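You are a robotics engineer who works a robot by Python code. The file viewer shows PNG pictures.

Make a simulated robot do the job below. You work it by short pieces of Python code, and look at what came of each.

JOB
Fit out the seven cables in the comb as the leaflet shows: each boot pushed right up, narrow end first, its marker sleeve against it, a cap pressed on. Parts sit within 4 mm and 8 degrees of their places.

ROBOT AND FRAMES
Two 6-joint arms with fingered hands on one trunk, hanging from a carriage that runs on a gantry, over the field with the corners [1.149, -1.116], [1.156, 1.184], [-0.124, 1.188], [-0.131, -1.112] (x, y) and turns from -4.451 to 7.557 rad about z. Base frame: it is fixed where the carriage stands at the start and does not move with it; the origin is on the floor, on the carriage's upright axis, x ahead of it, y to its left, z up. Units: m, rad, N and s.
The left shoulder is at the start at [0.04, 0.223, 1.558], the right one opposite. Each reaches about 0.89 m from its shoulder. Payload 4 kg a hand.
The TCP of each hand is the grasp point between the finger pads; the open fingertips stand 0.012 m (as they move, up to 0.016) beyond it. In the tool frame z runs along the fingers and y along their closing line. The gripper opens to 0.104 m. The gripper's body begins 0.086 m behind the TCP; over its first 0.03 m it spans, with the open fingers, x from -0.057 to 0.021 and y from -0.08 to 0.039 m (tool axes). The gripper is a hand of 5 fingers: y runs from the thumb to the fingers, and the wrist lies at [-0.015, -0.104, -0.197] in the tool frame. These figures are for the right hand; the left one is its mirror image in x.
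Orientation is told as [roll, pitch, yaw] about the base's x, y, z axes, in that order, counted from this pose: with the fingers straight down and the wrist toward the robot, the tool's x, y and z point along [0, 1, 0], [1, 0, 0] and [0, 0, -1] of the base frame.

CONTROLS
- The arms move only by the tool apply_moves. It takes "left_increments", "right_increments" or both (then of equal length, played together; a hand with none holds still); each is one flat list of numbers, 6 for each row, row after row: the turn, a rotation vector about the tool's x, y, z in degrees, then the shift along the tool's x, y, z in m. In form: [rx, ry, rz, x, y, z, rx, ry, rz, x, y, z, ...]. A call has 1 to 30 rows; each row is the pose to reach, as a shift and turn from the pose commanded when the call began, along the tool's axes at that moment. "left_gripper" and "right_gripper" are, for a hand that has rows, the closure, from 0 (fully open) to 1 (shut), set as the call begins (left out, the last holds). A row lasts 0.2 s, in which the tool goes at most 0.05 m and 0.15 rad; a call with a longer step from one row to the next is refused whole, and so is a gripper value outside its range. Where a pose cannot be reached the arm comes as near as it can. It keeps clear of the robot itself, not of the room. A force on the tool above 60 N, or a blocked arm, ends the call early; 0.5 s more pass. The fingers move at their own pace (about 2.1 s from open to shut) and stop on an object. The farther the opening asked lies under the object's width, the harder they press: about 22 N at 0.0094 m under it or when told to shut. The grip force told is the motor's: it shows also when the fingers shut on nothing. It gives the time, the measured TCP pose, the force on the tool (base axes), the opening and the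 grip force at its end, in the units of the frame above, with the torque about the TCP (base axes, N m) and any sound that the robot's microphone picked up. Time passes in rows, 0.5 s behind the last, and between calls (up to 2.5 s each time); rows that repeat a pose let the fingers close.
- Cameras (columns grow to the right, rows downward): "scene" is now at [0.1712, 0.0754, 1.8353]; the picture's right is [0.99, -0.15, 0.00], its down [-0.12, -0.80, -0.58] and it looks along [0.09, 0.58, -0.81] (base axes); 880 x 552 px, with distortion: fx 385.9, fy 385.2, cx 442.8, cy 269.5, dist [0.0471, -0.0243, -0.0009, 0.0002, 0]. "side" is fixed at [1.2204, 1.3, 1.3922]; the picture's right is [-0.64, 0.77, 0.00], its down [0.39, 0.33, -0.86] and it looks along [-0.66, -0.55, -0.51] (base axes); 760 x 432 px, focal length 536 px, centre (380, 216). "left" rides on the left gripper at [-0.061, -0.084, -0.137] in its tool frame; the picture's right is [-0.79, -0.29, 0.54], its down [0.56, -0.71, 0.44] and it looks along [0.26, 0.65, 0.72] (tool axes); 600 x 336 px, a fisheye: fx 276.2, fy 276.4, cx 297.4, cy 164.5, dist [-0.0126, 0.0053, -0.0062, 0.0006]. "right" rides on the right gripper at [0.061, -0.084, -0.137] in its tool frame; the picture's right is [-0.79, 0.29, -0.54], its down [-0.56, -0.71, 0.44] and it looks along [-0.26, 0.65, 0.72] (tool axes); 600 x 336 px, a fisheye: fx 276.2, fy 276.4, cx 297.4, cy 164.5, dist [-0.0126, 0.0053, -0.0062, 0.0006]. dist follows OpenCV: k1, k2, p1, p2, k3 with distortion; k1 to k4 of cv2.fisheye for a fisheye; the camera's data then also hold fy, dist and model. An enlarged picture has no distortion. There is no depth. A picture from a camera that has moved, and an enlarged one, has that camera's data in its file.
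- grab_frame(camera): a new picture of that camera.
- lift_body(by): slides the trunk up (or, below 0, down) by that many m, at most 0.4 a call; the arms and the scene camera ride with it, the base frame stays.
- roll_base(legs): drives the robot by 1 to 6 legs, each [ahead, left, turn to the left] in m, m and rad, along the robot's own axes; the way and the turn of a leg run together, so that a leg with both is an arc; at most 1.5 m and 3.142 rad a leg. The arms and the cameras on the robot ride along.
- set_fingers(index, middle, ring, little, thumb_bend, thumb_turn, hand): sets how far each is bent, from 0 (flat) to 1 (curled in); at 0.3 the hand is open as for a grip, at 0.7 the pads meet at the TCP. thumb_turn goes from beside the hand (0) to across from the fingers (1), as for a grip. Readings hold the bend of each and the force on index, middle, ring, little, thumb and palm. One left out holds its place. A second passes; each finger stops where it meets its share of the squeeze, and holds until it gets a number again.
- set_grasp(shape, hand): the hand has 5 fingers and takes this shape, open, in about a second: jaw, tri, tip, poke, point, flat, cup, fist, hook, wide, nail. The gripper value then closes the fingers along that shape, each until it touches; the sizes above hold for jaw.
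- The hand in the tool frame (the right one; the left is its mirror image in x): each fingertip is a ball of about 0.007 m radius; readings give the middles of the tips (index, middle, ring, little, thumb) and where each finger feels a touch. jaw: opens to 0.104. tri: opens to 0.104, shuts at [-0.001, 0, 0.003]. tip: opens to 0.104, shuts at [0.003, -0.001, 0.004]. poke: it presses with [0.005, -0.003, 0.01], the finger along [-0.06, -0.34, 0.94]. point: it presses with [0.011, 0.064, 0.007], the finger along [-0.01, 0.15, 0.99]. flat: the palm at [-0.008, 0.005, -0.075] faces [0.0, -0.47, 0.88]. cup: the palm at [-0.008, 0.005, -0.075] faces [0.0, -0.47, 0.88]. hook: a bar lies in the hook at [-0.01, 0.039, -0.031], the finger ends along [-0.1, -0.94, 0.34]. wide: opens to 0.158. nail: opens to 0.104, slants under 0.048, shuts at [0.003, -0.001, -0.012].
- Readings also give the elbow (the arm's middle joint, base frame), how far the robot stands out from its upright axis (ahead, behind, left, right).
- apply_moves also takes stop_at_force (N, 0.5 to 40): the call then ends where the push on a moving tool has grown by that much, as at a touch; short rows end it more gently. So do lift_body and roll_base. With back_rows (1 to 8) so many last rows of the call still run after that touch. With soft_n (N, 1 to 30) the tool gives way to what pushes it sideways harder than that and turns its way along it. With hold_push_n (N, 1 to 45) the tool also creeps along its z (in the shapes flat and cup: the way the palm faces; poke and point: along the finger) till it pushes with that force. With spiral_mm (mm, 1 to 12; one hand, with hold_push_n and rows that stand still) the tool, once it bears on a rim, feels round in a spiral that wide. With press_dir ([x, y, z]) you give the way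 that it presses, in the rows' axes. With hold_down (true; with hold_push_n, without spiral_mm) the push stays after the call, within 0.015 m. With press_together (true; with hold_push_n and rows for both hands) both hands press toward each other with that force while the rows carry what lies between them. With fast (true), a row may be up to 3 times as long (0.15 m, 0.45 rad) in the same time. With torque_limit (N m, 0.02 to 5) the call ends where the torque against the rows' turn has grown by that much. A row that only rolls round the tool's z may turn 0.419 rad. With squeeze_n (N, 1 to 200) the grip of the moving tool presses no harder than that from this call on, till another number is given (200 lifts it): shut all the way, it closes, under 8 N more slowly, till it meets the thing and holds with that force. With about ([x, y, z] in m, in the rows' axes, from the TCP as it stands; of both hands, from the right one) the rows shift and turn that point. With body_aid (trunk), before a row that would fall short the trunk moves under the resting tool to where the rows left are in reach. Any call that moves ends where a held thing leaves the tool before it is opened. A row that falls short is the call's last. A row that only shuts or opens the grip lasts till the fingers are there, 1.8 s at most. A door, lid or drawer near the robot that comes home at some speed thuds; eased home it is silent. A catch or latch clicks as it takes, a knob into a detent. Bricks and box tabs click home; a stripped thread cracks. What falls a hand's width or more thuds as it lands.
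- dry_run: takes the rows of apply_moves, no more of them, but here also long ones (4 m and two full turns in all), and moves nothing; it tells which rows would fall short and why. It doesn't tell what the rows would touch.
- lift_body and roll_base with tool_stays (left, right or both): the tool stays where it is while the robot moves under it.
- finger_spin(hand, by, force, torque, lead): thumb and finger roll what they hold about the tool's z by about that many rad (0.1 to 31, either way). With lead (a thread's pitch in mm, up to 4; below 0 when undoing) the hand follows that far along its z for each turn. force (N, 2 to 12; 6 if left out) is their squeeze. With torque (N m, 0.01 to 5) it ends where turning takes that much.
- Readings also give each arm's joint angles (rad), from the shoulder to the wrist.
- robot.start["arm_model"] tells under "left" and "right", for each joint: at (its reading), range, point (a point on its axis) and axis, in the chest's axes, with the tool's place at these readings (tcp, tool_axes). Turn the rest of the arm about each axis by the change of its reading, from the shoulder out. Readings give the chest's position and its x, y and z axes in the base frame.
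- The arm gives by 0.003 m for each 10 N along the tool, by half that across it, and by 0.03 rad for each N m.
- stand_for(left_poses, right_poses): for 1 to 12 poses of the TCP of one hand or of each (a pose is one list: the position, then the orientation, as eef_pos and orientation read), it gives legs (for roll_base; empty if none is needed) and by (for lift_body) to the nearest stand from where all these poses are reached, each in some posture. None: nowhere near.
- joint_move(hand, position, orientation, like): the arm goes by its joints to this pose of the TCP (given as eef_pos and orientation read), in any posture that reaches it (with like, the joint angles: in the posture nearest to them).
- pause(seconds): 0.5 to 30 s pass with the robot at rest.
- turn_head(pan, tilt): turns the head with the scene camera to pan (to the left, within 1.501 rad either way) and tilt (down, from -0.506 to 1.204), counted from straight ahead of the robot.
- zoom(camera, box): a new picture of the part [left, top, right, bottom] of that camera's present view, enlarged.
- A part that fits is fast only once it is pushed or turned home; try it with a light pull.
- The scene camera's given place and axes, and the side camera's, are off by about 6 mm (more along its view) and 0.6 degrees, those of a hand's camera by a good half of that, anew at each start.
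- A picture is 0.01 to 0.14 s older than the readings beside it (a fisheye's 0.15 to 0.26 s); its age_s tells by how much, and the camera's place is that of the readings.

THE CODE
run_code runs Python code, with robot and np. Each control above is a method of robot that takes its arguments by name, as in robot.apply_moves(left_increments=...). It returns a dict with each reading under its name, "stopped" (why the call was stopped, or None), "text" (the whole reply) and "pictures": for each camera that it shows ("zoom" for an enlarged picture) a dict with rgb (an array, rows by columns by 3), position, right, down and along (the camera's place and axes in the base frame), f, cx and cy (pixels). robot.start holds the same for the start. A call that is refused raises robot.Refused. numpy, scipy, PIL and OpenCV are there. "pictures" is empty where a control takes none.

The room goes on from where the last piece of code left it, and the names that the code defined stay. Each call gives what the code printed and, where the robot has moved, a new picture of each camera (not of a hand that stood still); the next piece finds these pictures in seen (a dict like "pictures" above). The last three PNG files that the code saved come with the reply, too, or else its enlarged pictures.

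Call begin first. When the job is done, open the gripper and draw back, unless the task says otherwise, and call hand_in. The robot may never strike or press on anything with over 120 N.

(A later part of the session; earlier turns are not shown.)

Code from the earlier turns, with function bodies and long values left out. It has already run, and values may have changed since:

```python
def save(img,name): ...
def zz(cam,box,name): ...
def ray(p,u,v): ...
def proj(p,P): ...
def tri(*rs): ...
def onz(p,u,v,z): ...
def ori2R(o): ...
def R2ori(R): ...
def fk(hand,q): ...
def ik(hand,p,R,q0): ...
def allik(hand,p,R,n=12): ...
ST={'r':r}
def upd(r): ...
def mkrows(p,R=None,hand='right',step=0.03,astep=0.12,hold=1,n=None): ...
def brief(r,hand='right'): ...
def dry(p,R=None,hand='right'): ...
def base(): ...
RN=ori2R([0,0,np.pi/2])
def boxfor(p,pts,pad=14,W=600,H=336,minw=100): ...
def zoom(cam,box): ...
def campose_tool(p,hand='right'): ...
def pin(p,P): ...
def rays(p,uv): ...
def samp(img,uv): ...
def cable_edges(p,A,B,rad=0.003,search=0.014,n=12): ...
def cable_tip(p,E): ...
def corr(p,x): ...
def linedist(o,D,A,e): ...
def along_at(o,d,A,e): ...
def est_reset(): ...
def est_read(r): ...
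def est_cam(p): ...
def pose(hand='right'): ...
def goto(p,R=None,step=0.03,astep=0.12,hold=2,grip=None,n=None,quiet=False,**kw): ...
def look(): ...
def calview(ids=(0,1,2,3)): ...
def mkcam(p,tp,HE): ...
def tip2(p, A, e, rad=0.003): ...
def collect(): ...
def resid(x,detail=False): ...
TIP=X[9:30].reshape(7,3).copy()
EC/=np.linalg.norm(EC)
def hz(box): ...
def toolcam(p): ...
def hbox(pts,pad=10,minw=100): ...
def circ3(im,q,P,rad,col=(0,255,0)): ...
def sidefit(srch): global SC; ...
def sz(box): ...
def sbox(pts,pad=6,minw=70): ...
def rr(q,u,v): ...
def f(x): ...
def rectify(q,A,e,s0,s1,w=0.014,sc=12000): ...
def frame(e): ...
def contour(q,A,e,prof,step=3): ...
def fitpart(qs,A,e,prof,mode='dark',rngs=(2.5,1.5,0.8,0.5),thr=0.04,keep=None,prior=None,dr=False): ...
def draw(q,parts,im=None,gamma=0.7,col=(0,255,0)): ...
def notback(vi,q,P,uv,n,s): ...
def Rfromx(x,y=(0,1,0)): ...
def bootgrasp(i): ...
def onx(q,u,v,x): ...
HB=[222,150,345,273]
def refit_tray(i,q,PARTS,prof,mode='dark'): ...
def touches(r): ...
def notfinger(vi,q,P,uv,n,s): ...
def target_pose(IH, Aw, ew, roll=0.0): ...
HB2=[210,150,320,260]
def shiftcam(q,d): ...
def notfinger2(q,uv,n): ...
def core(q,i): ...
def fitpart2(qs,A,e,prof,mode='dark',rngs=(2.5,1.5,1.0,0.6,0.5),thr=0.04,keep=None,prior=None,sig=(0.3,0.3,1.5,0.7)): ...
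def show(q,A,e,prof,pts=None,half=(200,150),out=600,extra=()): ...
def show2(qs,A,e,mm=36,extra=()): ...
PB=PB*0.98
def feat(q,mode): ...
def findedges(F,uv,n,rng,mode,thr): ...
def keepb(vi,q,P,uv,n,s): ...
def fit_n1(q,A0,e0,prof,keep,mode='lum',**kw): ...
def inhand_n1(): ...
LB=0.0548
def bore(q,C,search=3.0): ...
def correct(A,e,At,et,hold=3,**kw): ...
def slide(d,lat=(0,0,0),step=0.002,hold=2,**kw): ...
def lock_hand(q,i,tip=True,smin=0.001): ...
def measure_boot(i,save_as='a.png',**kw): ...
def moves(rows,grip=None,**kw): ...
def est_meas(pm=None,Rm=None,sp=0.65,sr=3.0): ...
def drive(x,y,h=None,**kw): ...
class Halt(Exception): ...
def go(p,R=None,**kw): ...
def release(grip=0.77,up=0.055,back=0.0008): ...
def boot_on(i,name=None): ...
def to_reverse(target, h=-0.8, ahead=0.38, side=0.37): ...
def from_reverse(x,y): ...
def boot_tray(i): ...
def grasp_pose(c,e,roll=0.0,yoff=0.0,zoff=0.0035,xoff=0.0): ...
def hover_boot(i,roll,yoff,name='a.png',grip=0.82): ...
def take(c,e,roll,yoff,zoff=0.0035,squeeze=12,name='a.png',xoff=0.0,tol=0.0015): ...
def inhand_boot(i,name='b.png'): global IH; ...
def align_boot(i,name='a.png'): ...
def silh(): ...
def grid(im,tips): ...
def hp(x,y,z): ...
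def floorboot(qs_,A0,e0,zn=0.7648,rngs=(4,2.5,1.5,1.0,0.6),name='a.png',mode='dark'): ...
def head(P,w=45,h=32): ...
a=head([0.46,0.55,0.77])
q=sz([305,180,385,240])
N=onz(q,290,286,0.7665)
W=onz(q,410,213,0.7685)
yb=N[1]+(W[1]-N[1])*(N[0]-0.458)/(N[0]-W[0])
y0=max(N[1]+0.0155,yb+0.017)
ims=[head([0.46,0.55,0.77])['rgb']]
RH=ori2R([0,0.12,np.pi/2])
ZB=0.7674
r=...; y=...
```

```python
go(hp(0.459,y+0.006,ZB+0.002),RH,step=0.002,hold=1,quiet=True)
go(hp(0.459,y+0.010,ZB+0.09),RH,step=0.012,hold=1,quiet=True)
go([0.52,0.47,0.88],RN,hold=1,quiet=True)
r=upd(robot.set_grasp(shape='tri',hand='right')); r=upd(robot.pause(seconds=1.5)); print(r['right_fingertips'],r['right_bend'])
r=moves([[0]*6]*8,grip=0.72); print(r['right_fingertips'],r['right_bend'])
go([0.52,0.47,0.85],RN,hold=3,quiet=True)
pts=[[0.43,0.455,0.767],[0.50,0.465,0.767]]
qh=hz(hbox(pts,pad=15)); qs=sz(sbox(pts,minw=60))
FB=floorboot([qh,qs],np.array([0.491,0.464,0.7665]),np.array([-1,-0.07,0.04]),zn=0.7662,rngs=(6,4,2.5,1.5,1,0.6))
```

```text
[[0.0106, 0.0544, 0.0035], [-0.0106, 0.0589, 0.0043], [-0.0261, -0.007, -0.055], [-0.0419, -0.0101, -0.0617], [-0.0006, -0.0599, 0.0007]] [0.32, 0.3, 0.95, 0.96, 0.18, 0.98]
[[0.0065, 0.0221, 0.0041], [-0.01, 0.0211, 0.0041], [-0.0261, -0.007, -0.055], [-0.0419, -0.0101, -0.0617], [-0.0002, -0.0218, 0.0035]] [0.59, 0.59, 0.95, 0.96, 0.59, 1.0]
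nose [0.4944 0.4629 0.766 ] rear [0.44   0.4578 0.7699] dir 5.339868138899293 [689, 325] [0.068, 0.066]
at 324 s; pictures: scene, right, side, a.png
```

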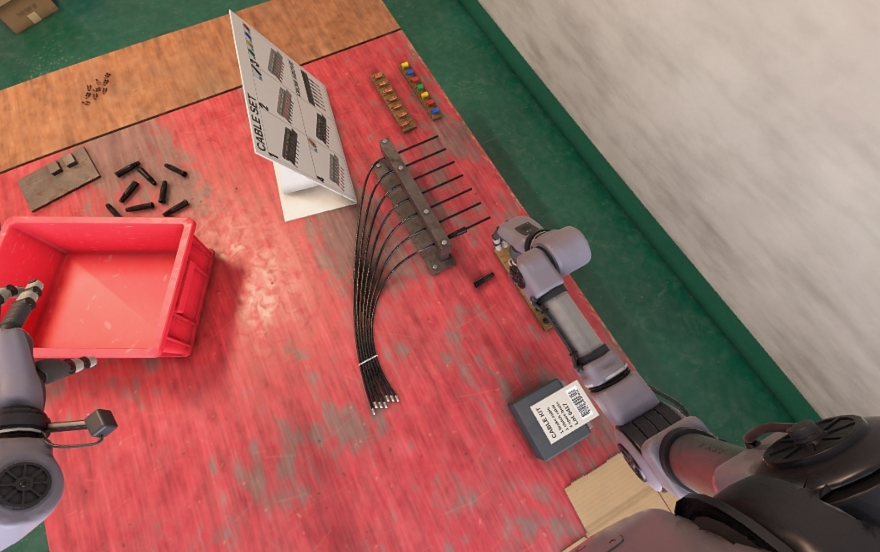

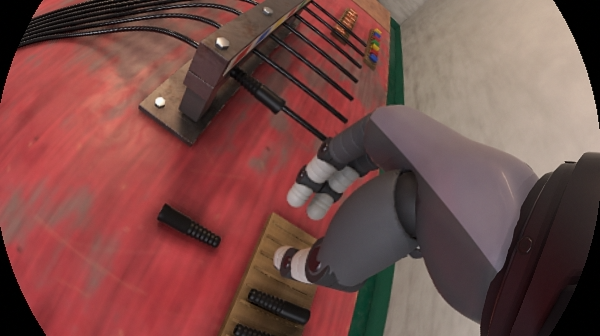

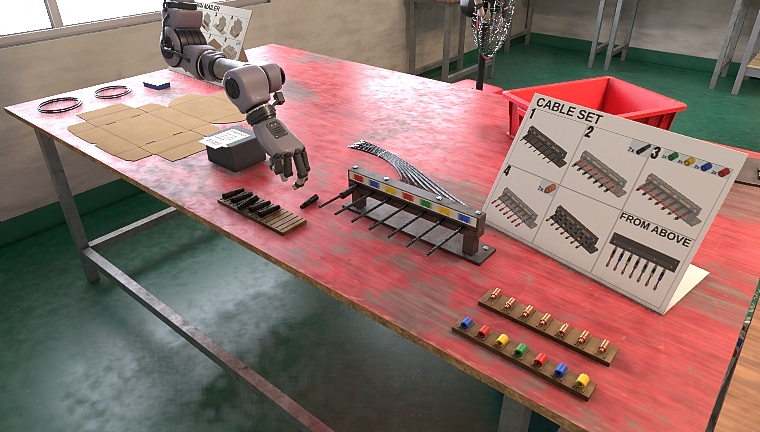

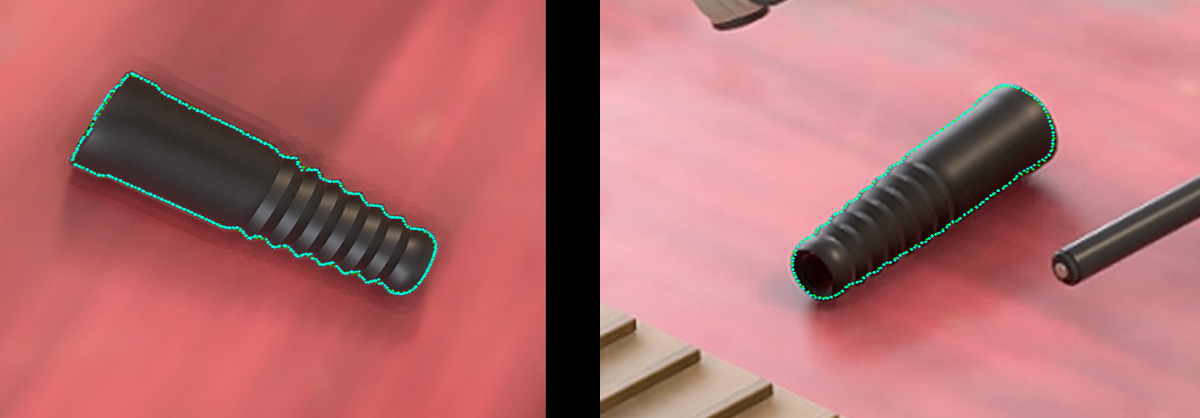

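```python
C=FB[0]+FB[1]*0.039
to_reverse(C,h=-1.0,side=0.35)
def hover(A0,e0,sg,prof,roll=0,yoff=0,zoff=0.0035,name='a.png',grip=0.82,mode='dark',box=(215,170,325,280),up=0.024,xoff=0.0,rngs=(3.5,2.0,1.2,0.7,0.5),keep=None):
    P,R=grasp_pose(A0+e0*sg,e0,roll,yoff,zoff,xoff)
    go(P+[0,0,0.05],R,grip=grip,hold=2,quiet=True); look(); go(P+[0,0,up],R,hold=3,quiet=True)
    q=hz(list(box))
    A,e,info=fitpart2([q],A0,e0,prof,mode=mode,rngs=rngs,keep=keep,sig=(0.2,0.1,0.1,0.2),prior=lambda A,e:np.r_[(A+e*sg-A0-e0*sg)/[0.005,0.005,0.0001],(e-e0)/[.1,.1,.002]])
    print('hover fit shift',(A+e*sg-A0-e0*sg)*1e3,e,info['n'],info['med'])
    if name: save(draw(q,[(A,e,prof)]),name)
    return A,e
A,e=hover(FB[0],FB[1],0.039,PB,grip=0.78); print(ST['r']['right_elbow'],ST['r']['right_fingertips'])
```

```text
base [0.4167, 0.5001, 1.575] stop None
base [0.4176, 0.5054, -0.967] stop None
base [0.5493, 0.9625, -0.969] stop None
t 339.4 p [0.4564, 0.4615, 0.8996] o [0.001, 0.001, -1.569] F [-0.8, 0.1, 0.2] w 0.0285 g 0.1 ff [0.0, 0.0, 0.0, 0.0, 0.1, 0.0] stop None
hover fit shift [-0.9555  1.8113 -0.0051] [-0.9933 -0.0914  0.0714] [254] [0.088]
[0.3235, 0.8434, 1.0717] [[0.0073, 0.0186, 0.0033], [-0.0099, 0.0169, 0.0038], [-0.0261, -0.007, -0.055], [-0.0421, -0.0108, -0.0618], [0.0001, -0.0201, 0.003]]
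at 341 s; pictures: scene, right, left, side, a.png
```

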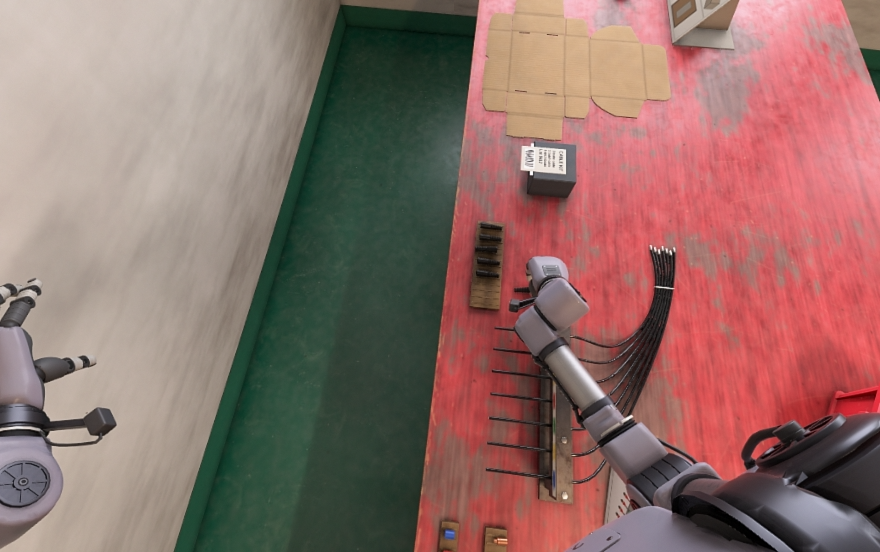

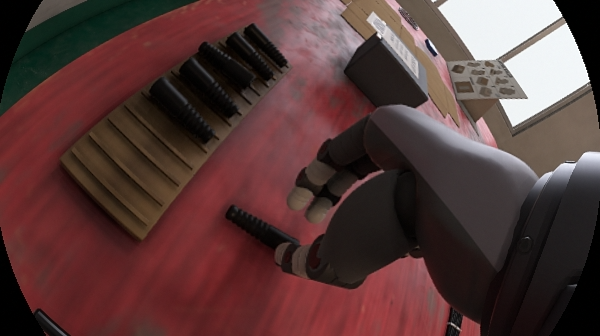

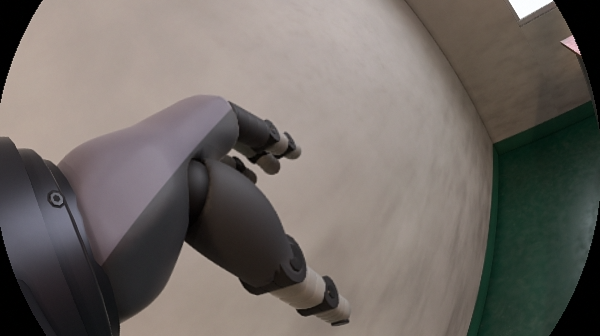

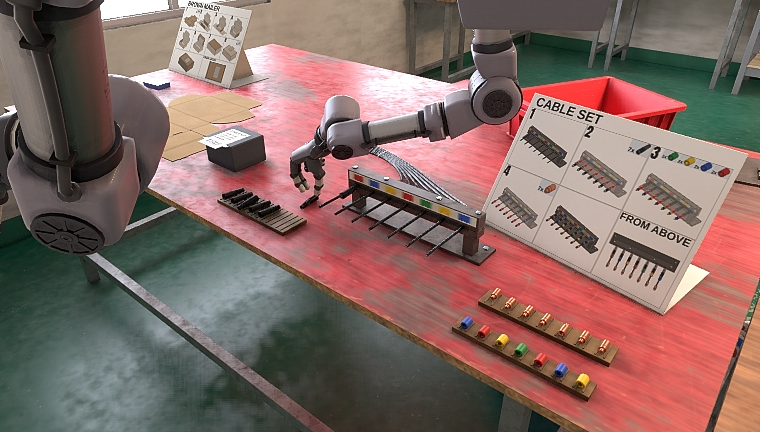

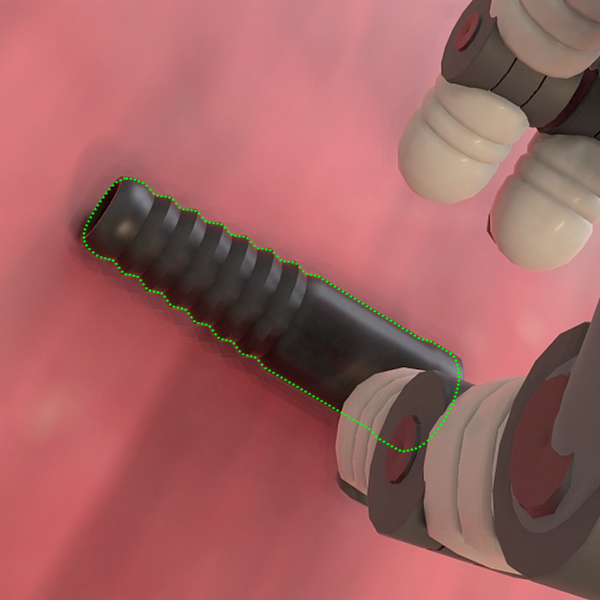

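```python
def tips(r): return [r['right_fingertips'][j] for j in (0,1,4)]
def tch(r):
    t=touches(r); return None if t is None else [t[j] for j in (0,1,4)]
def take(c,e,roll=0,yoff=0,zoff=0.0022,squeeze=5,name='a.png',xoff=0.0,tol=0.0015,lift=0.015,rows=8):
    P,R=grasp_pose(c,e,roll,yoff,zoff,xoff)
    go(P+[0,0,0.018],R,hold=1,quiet=True)
    r=goto(P,R,step=0.0025,hold=3,stop_at_force=5); print('   touches',tch(r))
    if r['short'] or (r['stopped'] and pose()[0][2]-P[2]>tol): raise Halt('descent stopped')
    if max(r['right_finger forces'])>1.2: r=goto(pose()[0]+[0,0,0.0008],hold=2); print('   touches',tch(r))
    q1=hz(HB)
    r=moves([[0]*6]*rows,grip=1.0,squeeze_n=squeeze); brief(r); print('   ',tips(r),tch(r))
    r=go(pose()[0]+[0,0,lift],step=0.004,hold=3); print('   ',tips(r),tch(r)); q2=hz(HB)
    if name: save(np.hstack([q1['rgb'],q2['rgb']]),name)
    return r
r=take(A+e*0.039,e,yoff=-0.0005,zoff=0.0028)
IH=[np.array([0.039,-0.0005,0.003]),np.array([-1.,-0.01,0])]
def keepb(vi,q,P,uv,n,s):
    out=samp(q['rgb'],uv+n*4); ins=samp(q['rgb'],uv-n*5)
    k=((out[:,0]-out[:,2])/(out[:,0]+out[:,2]+10)>0.10)&(ins.max(1)<130)&(out[:,0]>ins[:,0]+45)
    return k&((s<0.021) if vi==1 else (s<0.036))
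for k in range(4):
    q,A,e=inhand_n1(); print(A*1e3,e,ST['r']['right_finger forces'])
    r=go(pose()[0]+[0,0.02*(-1)**k,0],step=0.02,hold=5,quiet=True)
```

```text
t 344.6 p [0.4549, 0.4616, 0.7735] o [-0.068, 0.002, -1.478] F [0.38, 0.15, 1.42] w 0.0204 g 0.1 ff [1.9, 0.1, 0.0, 0.0, 0.0, 0.0] stop None
   touches [[0.0113, 0.0192, 0.0117], None, None]
t 345.4 p [0.4547, 0.462, 0.773] o [-0.068, 0.004, -1.478] F [0.43, 0.07, 1.78] w 0.0215 g 0.1 ff [1.3, 0.0, 0.0, 0.1, 0.3, 0.0] stop None
   touches [[0.0112, 0.0184, 0.0119], None, None]
t 347.3 p [0.4548, 0.4619, 0.7731] o [-0.069, 0.006, -1.479] F [0.12, -0.18, 1.54] w 0.0101 g 5.1 ff [3.2, 3.0, 0.0, 0.0, 5.6, 0.1] stop None
    [[0.0069, 0.0132, 0.005], [-0.0101, 0.0114, 0.0039], [-0.0003, -0.014, 0.0031]] [[0.0075, 0.0089, 0.0068], [-0.0108, 0.0068, 0.0051], [-0.0006, -0.0075, 0.0036]]
t 348.8 p [0.4544, 0.4602, 0.7879] o [-0.069, 0.006, -1.479] F [-0.02, 0.33, -0.07] w 0.01 g 4.8 ff [2.5, 3.0, 0.0, 0.1, 5.7, 0.0] stop None
    [[0.0069, 0.0132, 0.005], [-0.0101, 0.0114, 0.0039], [-0.0003, -0.014, 0.0031]] [[0.0066, 0.0084, 0.004], [-0.01, 0.0068, 0.0057], [0.0007, -0.0085, 0.0038]]
[38.9378  2.0117  1.5069] [-0.995  -0.0882  0.0469] [2.5, 3.0, 0.0, 0.1, 5.7, 0.0]
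[39.4268  3.2308  0.8878] [-0.992  -0.1108  0.0606] [2.8, 2.7, 0.0, 0.0, 5.6, 0.0]
[39.1545  2.9434  1.002 ] [-0.9927 -0.1061  0.0579] [2.7, 2.8, 0.0, 0.0, 5.5, 0.0]
[39.1565  2.9411  1.0038] [-0.9927 -0.1061  0.0579] [2.7, 3.1, 0.0, 0.0, 5.8, 0.0]
at 355 s; pictures: scene, right, side, a.png
```

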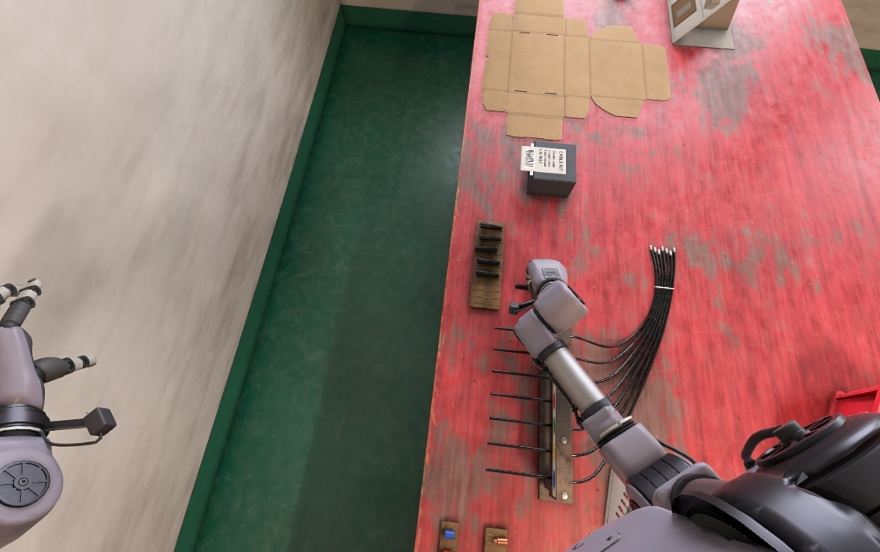

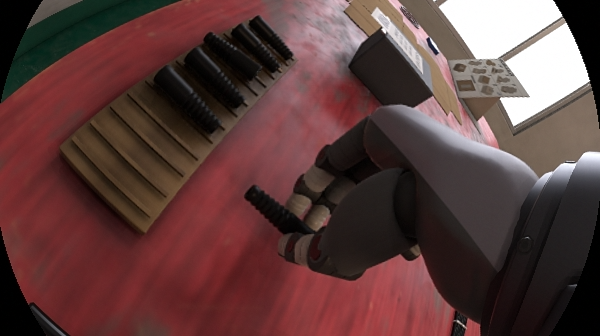

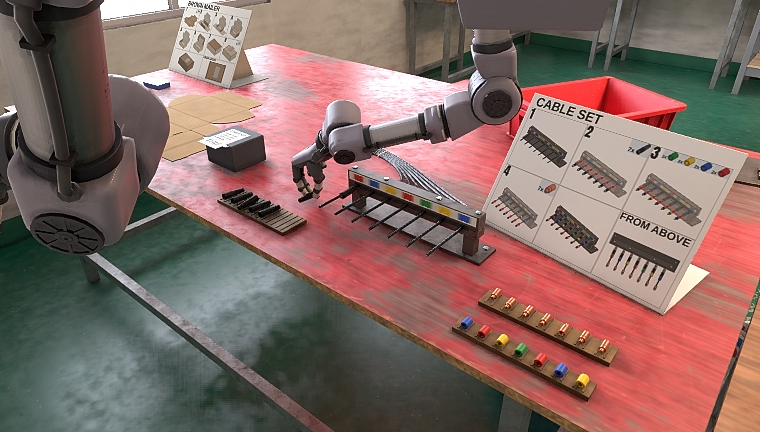

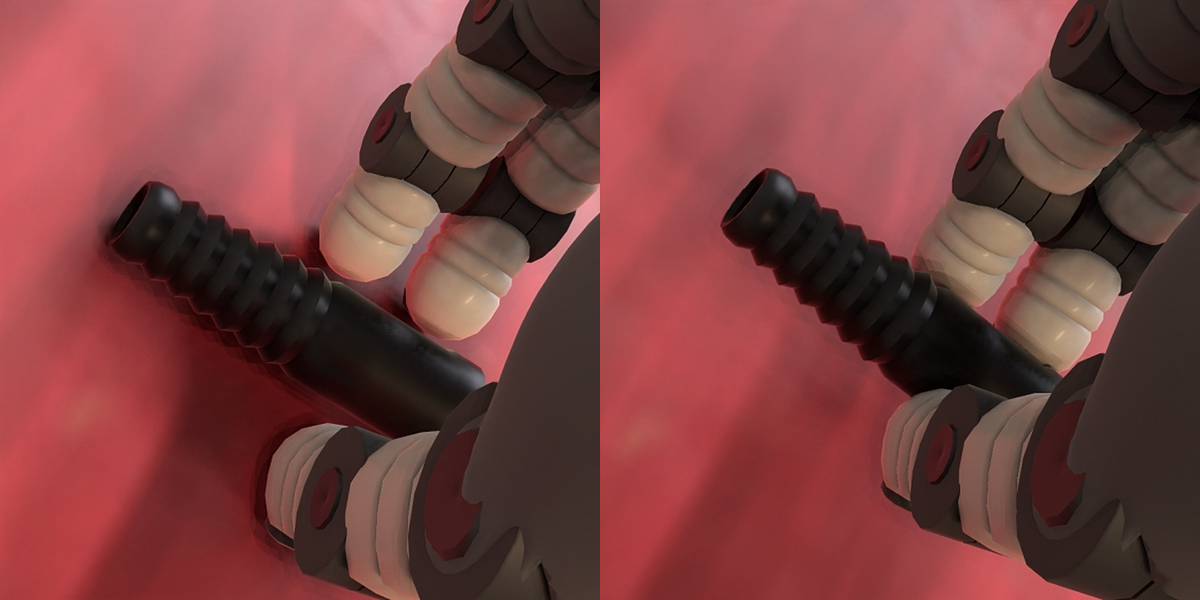

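```python
PIV=np.array([0.43,0.37,0.805])
ARC={'mode':'twist'}
def orbit(hto,maxstep=0.45):
    while abs(hto-base()[2])>0.02:
        bx,by,bh=base(); th=float(np.clip(hto-bh,-maxstep,maxstep)); c,s=np.cos(bh),np.sin(bh); Rb=np.array([[c,-s],[s,c]])
        cr=Rb.T@(pose()[0][:2]-[bx,by]); Rt=np.array([[np.cos(th),-np.sin(th)],[np.sin(th),np.cos(th)]])
        d=Rb.T@(PIV[:2]-[bx,by])-Rt@cr
        if ARC['mode']=='twist':
            V=np.array([[np.sin(th),-(1-np.cos(th))],[1-np.cos(th),np.sin(th)]])/th; d=np.linalg.solve(V,d)
        r=upd(robot.roll_base(legs=[[float(d[0]),float(d[1]),th]])); est_reset()
        print('  orbit',r['robot x, y, heading'],r['right_eef_pos'],r['right_grip_force'],r['stopped'])
        if r['stopped'] or np.linalg.norm(pose()[0][:2]-PIV[:2])>0.035: raise Halt('orbit')
bh=base()[2]
go(PIV,ori2R([0,0,bh]),step=0.015,astep=0.06,hold=2); print(ST['r']['right_joint angles'],ST['r']['right_elbow'])
orbit(bh+0.3)
```

```text
t 357.4 p [0.4291, 0.3705, 0.8034] o [0.001, 0.001, -0.972] F [0.24, -0.34, -0.28] w 0.009 g 4.8 ff [2.5, 3.5, 0.0, 0.0, 6.0, 0.0] stop None
[-0.141, 0.422, 0.0, 1.499, 0.45, -0.721, -0.037] [0.2583, 0.7376, 1.0935]
  orbit [0.3674, 0.9728, -0.669] [0.4309, 0.369, 0.8045] 4.6 None
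at 359 s; pictures: scene, right, left, side
```

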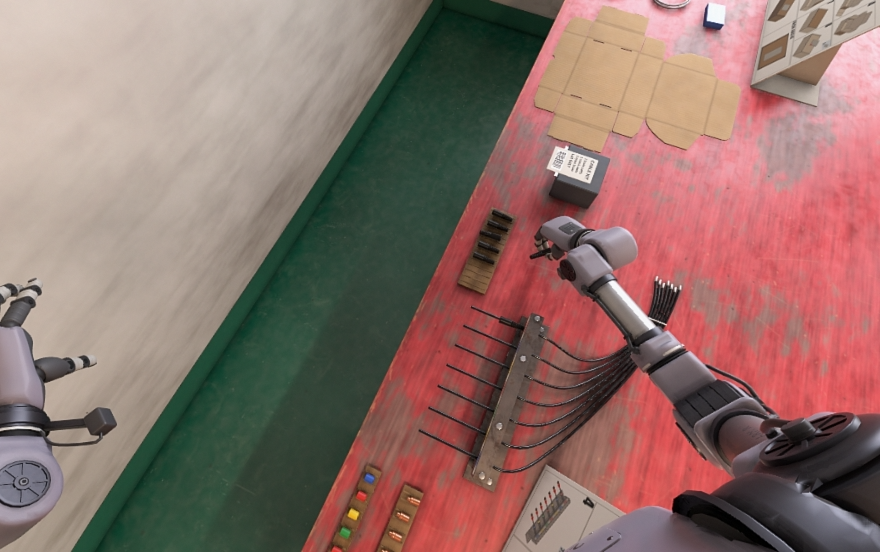

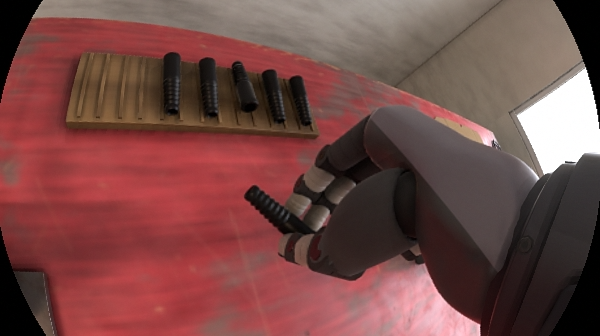

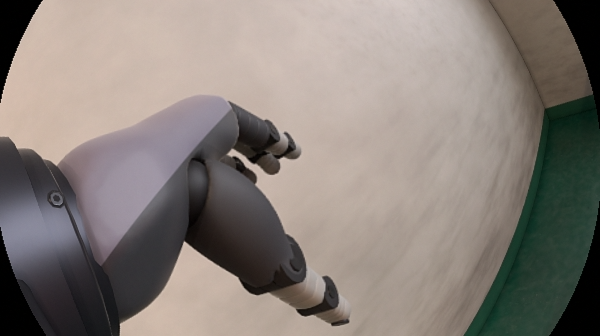

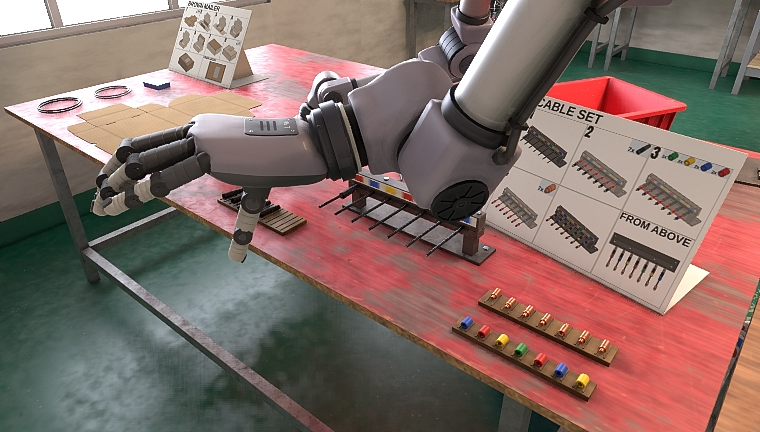

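```python
def rel():
    bx,by,bh=base(); c,s=np.cos(bh),np.sin(bh); return np.array([[c,s],[-s,c]])@(pose()[0][:2]-[bx,by])
def closer(want=(0.40,-0.32)):
    d=rel()-want
    if np.linalg.norm(d)>0.02:
        r=upd(robot.roll_base(legs=[[float(d[0]),float(d[1]),0.0]],tool_stays='right')); est_reset(); brief(r)
        if r['stopped']: raise Halt('closer')
closer(); print(rel())
orbit(np.pi/2)
q,A,e=inhand_n1(); print(A*1e3,e,ST['r']['right_finger forces'])
```

```text
t 362.3 p [0.4307, 0.3687, 0.8043] o [0.0, 0.002, -0.675] F [-0.2, 0.0, 0.5] w 0.0074 g 5.6 ff [1.9, 3.6, 0.0, 0.0, 5.5, 0.0] stop None
[ 0.4009 -0.3204]
  orbit [0.1056, 0.769, -0.222] [0.4262, 0.3677, 0.8051] 4.7 None
  orbit [-0.0281, 0.5906, 0.223] [0.4309, 0.3685, 0.804] 4.7 None
  orbit [-0.0814, 0.3767, 0.676] [0.4309, 0.3733, 0.8037] 5.2 None
  orbit [-0.03, 0.1489, 1.118] [0.4301, 0.3652, 0.8033] 4.5 None
  orbit [0.1139, -0.0266, 1.572] [0.4277, 0.3722, 0.8051] 5.1 None
[38.9435  2.9237  0.9736] [-0.9928 -0.105   0.0571] [2.3, 3.1, 0.0, 0.1, 5.5, 0.1]
at 372 s; pictures: scene, right, left, side, 428_zoom.png
```

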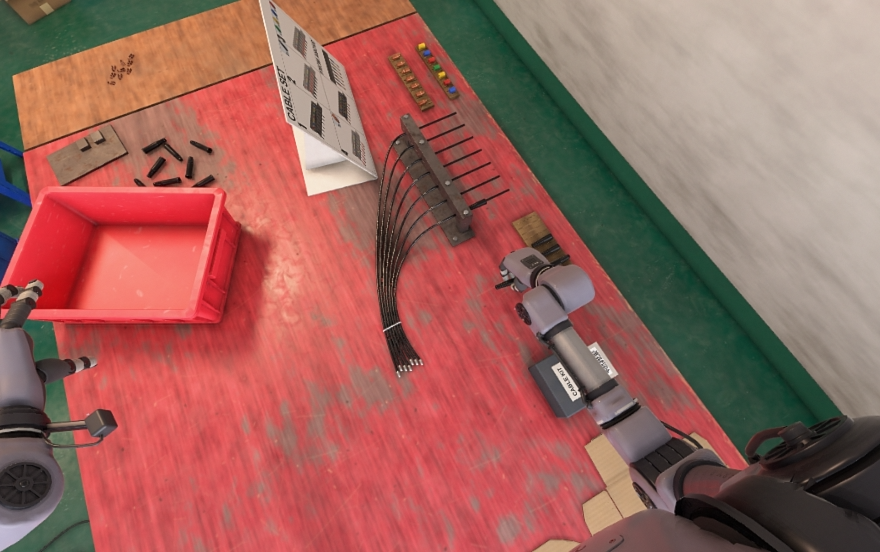

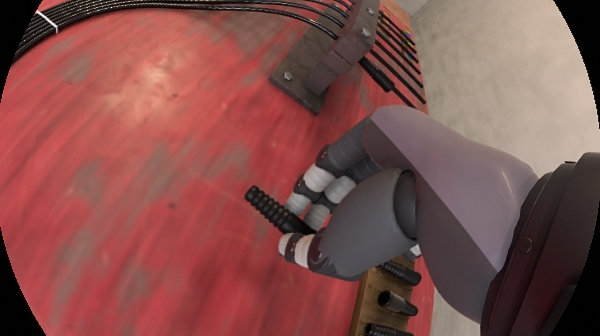

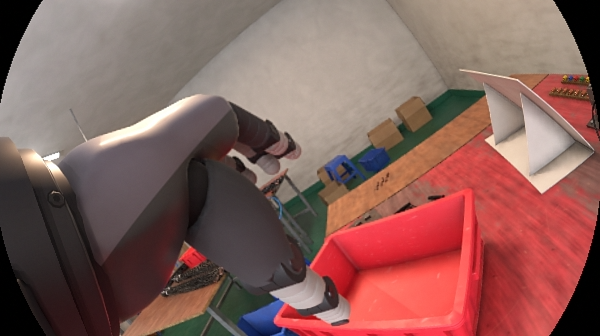

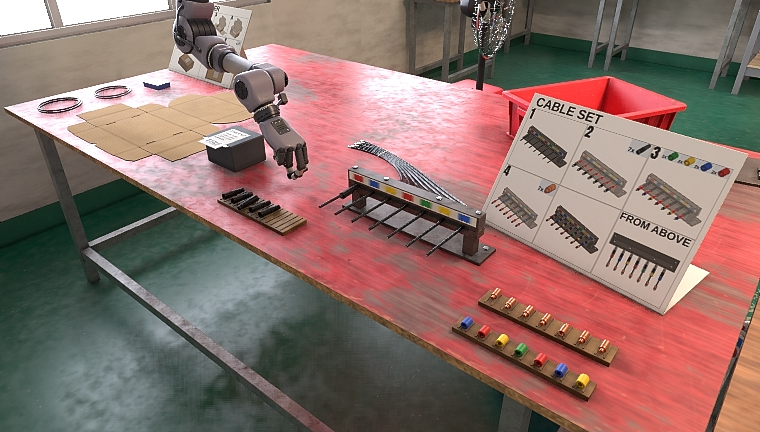

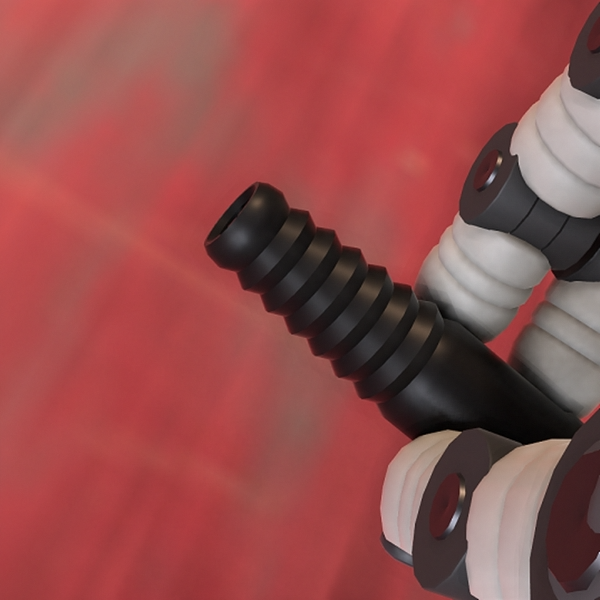

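```python
def inhand_boot(name='b.png'):
    global IH
    go([0.475,0.43,0.80],ori2R([0,0,np.pi/2-0.65]),step=0.015,astep=0.08,hold=4,quiet=True); look()
    P_,R_=pose(); qh=hz(HB2); qs=sz(sbox([P_+R_@[0.045,0,0],P_-R_@[0.02,0,0]],minw=70))
    A0,e0=P_+R_@np.array([0.039,0.001,0.0035]),R_@np.array([-1,-0.04,0.0])
    A0,e0,_=fit_n1(qh,A0,e0,PB,keepb); A0,e0,_=fit_n1(qh,A0,e0,PB,keepb)
    A,e,info=fitpart2([qh,qs],A0,e0,PB,keep=keepb,mode='lum',thr=0.06,rngs=(4,2.5,1.5,1.0,0.6,0.5))
    IH=[R_.T@(A-P_),R_.T@e]; print('in hand',IH[0]*1e3,IH[1],info['n'],info['med'],info['nu'])
    if name: save(show2([qh,qs],A,e),name)
def to_cable(i,x=0.605,dy=0.48):
    go([0.49,0.44,0.838],RN,step=0.015,astep=0.08,hold=0,quiet=True)
    if abs(base()[0]-0.19)>0.015:
        drive(0.19,base()[1],np.pi/2)
    go([x,pose()[0][1]+0.03,0.838],RN,step=0.015,hold=0,quiet=True)
    if abs(base()[1]-(TIP[i][1]-dy))>0.06: drive(0.19,TIP[i][1]-dy)
    go([x,TIP[i][1],0.836],RN,step=0.015,hold=0,quiet=True)
def align_boot(i,name='a.png'):
    P,R=target_pose(IH,TIP[i]+EC*0.007,EC)
    go(P+[0.010,0,0.001],R,step=0.015,astep=0.06,hold=1,quiet=True); look(); go(P+[0,0,0.001],R,step=0.01,hold=4,quiet=True)
    for k in range(4):
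        A,e=measure_boot(i,name); off=A-TIP[i]; off-=EC*(off@EC)
        if np.linalg.norm(off)<0.00055 and np.linalg.norm(e-EC)<0.015: return A,e
        r=correct(A,e,TIP[i]+EC*0.005,EC,quiet=True)
    return A,e
inhand_boot()
```

```text
in hand [38.2392  5.1126  4.5529] [-0.9925 -0.1135  0.0455] [179, 125] [0.066, 0.077] [[0.24, 0.03, -0.0, 0.45], [-0.21, 0.0, 1.54, -0.3]]
at 375 s; pictures: scene, right, side, b.png
```

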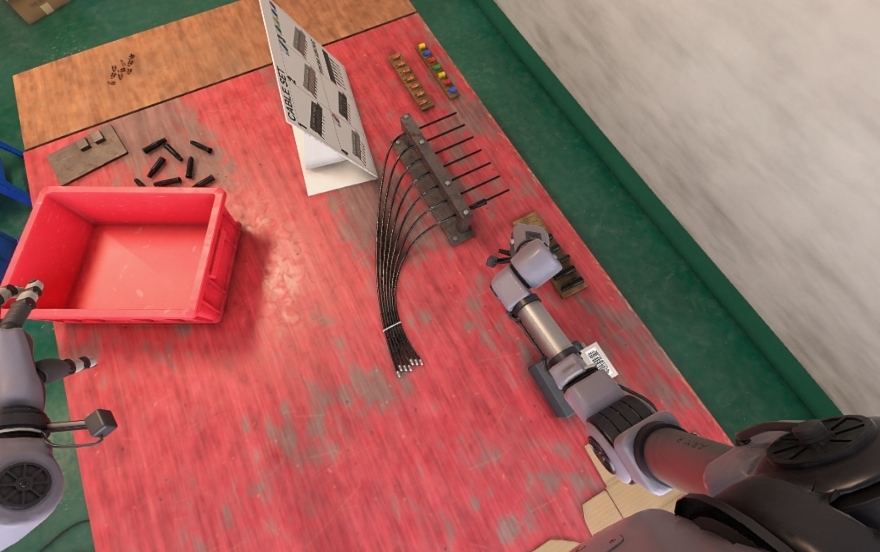

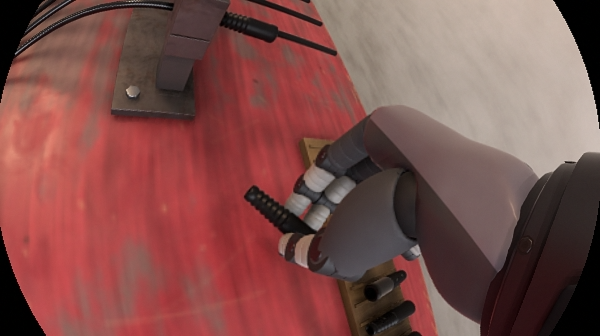

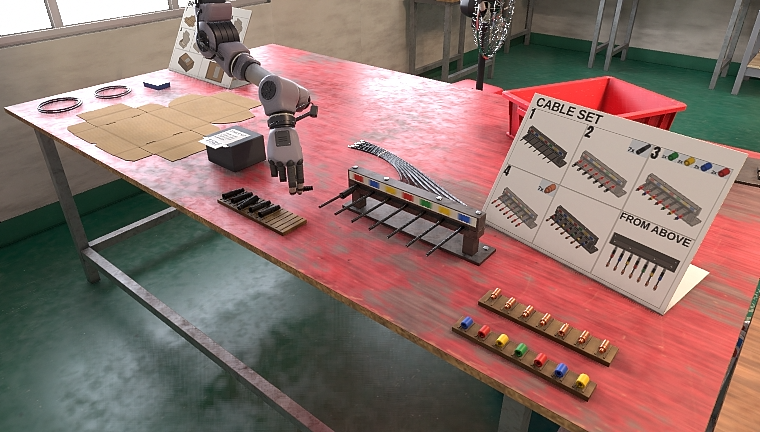

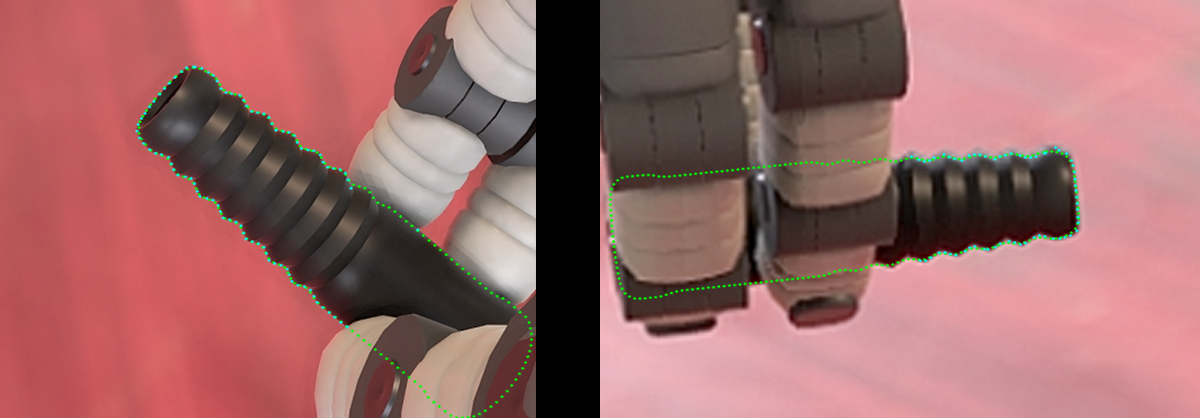

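```python
def keepb2(vi,q,P,uv,n,s):
    out=samp(q['rgb'],uv+n*4); ins=samp(q['rgb'],uv-n*5)
    k=((out[:,0]-out[:,2])/(out[:,0]+out[:,2]+10)>0.10)&(ins.max(1)<130)&(out[:,0]>ins[:,0]+45)
    return k&(((s<0.011)|(s>0.052)) if vi==1 else (s<0.036))
def inhand_boot(name='b.png',yaw=-0.3):
    global IH
    go([0.475,0.43,0.80],ori2R([0,0,np.pi/2+yaw]),step=0.015,astep=0.08,hold=4,quiet=True); look()
    P_,R_=pose(); qh=hz(HB2); qs=sz(sbox([P_+R_@[0.045,0,0],P_-R_@[0.02,0,0]],minw=70))
    A0,e0=P_+R_@np.array([0.039,0.002,0.0045]),R_@np.array([-1,-0.05,0.0])
    A0,e0,_=fit_n1(qh,A0,e0,PB,keepb); A0,e0,_=fit_n1(qh,A0,e0,PB,keepb)
    c,ax,pts=bore(qs,A0+e0*LB,search=4); ds=rays(qs,c)[0]; n2=np.cross(e0,ds); n2/=np.linalg.norm(n2)
    v=(A0-qh['position']); v-=e0*(v@e0); v/=np.linalg.norm(v); A0=A0-v*((A0+e0*LB-qs['position'])@n2)/(v@n2)
    A,e,info=fitpart2([qh,qs],A0,e0,PB,keep=keepb2,mode='lum',thr=0.06,rngs=(3,2,1.5,1.0,0.6,0.5),prior=lambda A,e:np.r_[(A-A0)/0.005,(e-e0)/0.1,((A+e*LB-qs['position'])@n2)/0.00004])
    IH=[R_.T@(A-P_),R_.T@e]; print('in hand',IH[0]*1e3,IH[1],info['n'],info['med'],info['nu'],'bore',ax)
    if name: save(show2([qh,qs],A,e),name)
inhand_boot()
```

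```text
in hand [38.3833  5.0302  4.4967] [-0.991  -0.1334  0.0107] [177, 115] [0.054, 0.083] [[0.23, 0.02, -0.0, 0.17], [-0.33, -0.66, 1.31, 0.67]] bore [ 6.3637 15.6807]
at 377 s; pictures: scene, right, side, b.png
```

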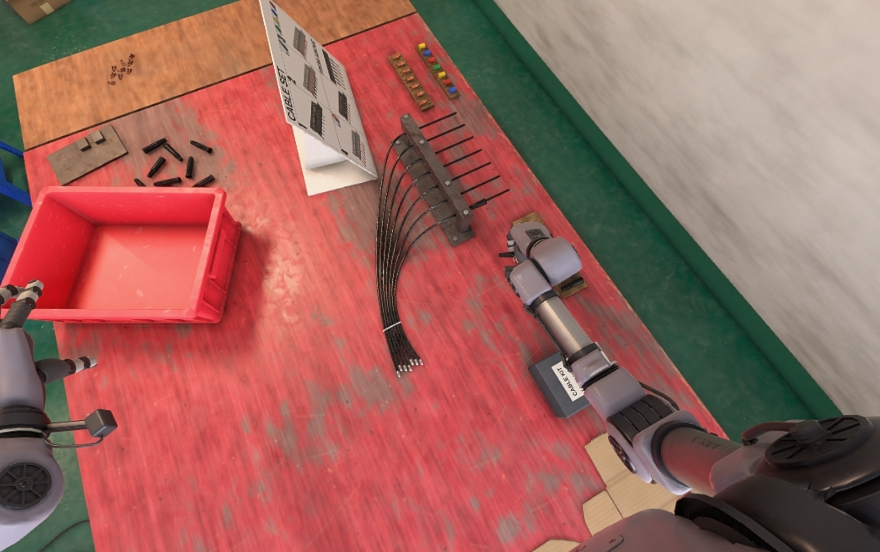

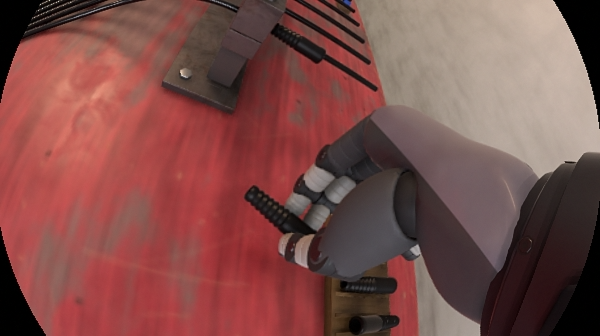

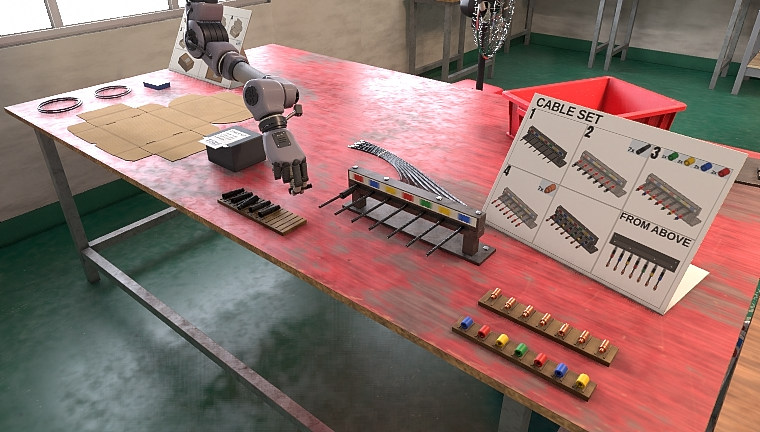

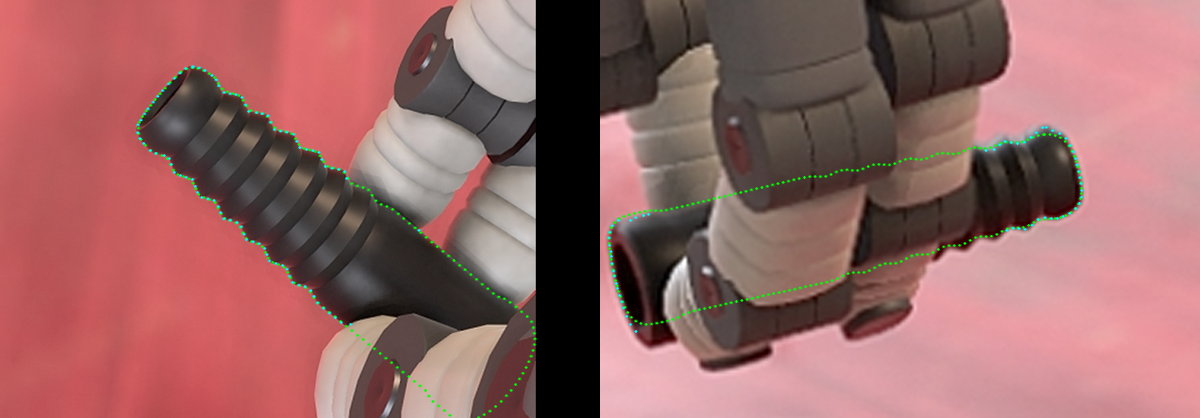

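```python
def keepb2(vi,q,P,uv,n,s):
    out=samp(q['rgb'],uv+n*4); ins=samp(q['rgb'],uv-n*4)
    k=(ins.max(1)<130)&(out[:,0]>ins[:,0]+45)
    if vi==0: return k&((out[:,0]-out[:,2])/(out[:,0]+out[:,2]+10)>0.10)&(s<0.036)
    return k&((s<0.011)|(s>0.050))
def inhand_boot(name='b.png',yaw=-0.3,move=True):
    global IH
    if move: go([0.475,0.43,0.80],ori2R([0,0,np.pi/2+yaw]),step=0.015,astep=0.08,hold=4,quiet=True); look()
    P_,R_=pose(); qh=hz(HB2); qs=sz(sbox([P_+R_@[0.045,0,0],P_-R_@[0.02,0,0]],minw=70))
    A0,e0=P_+R_@np.array([0.039,0.002,0.005]),R_@np.array([-1,-0.05,0.0])
    A0,e0,_=fit_n1(qh,A0,e0,PB,keepb); A0,e0,_=fit_n1(qh,A0,e0,PB,keepb)
    v=(A0-qh['position']); v-=e0*(v@e0); v/=np.linalg.norm(v); best=None
    for t in (-0.002,0.0,0.002):
        A,e,info=fitpart2([qh,qs],A0+v*t,e0,PB,keep=keepb2,mode='lum',thr=0.06,rngs=(3,2,1.5,1.0,0.6),sig=(0.2,0.08,1.5,0.7))
        if best is None or info['n'][1]>best[2]['n'][1]: best=(A,e,info,fitpart2.profs,fitpart2.pts)
    A,e,info,fitpart2.profs,fitpart2.pts=best
    IH=[R_.T@(A-P_),R_.T@e]; print('in hand',IH[0]*1e3,IH[1],info['n'],info['med'],info['nu'])
    if name: save(show2([qh,qs],A,e),name)
inhand_boot(move=False)
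to_cable(1)
A,e=align_boot(1)
```

```text
in hand [38.3652  4.7436  4.0262] [-0.9926 -0.1128  0.0449] [176, 135] [0.06, 0.056] [[0.22, 0.02, -0.0, 0.21], [-0.03, 0.12, 1.36, 0.4]]
base [0.1851, -0.025, 1.574] stop None
base [0.189, 0.1411, 1.578] stop None
cable [ 0.0321 -0.7736 -0.4955] [129] | boot n [175] bore [ 6.4981 11.0686] depth corr -1.02 axial 54.8 
  offset [ 6.5307 -0.8385  2.4483] dir [0.     0.0012 0.0022]
cable [-0.6101 -0.6071 -0.4861] [136] | boot n [174] bore [ 6.5898 10.9988] depth corr -0.90 axial 54.5 
  offset [ 5.5975 -0.122  -0.3663] dir [-0.     -0.0011  0.0001]
at 387 s; pictures: scene, right, left, side, b.png, a.png
```

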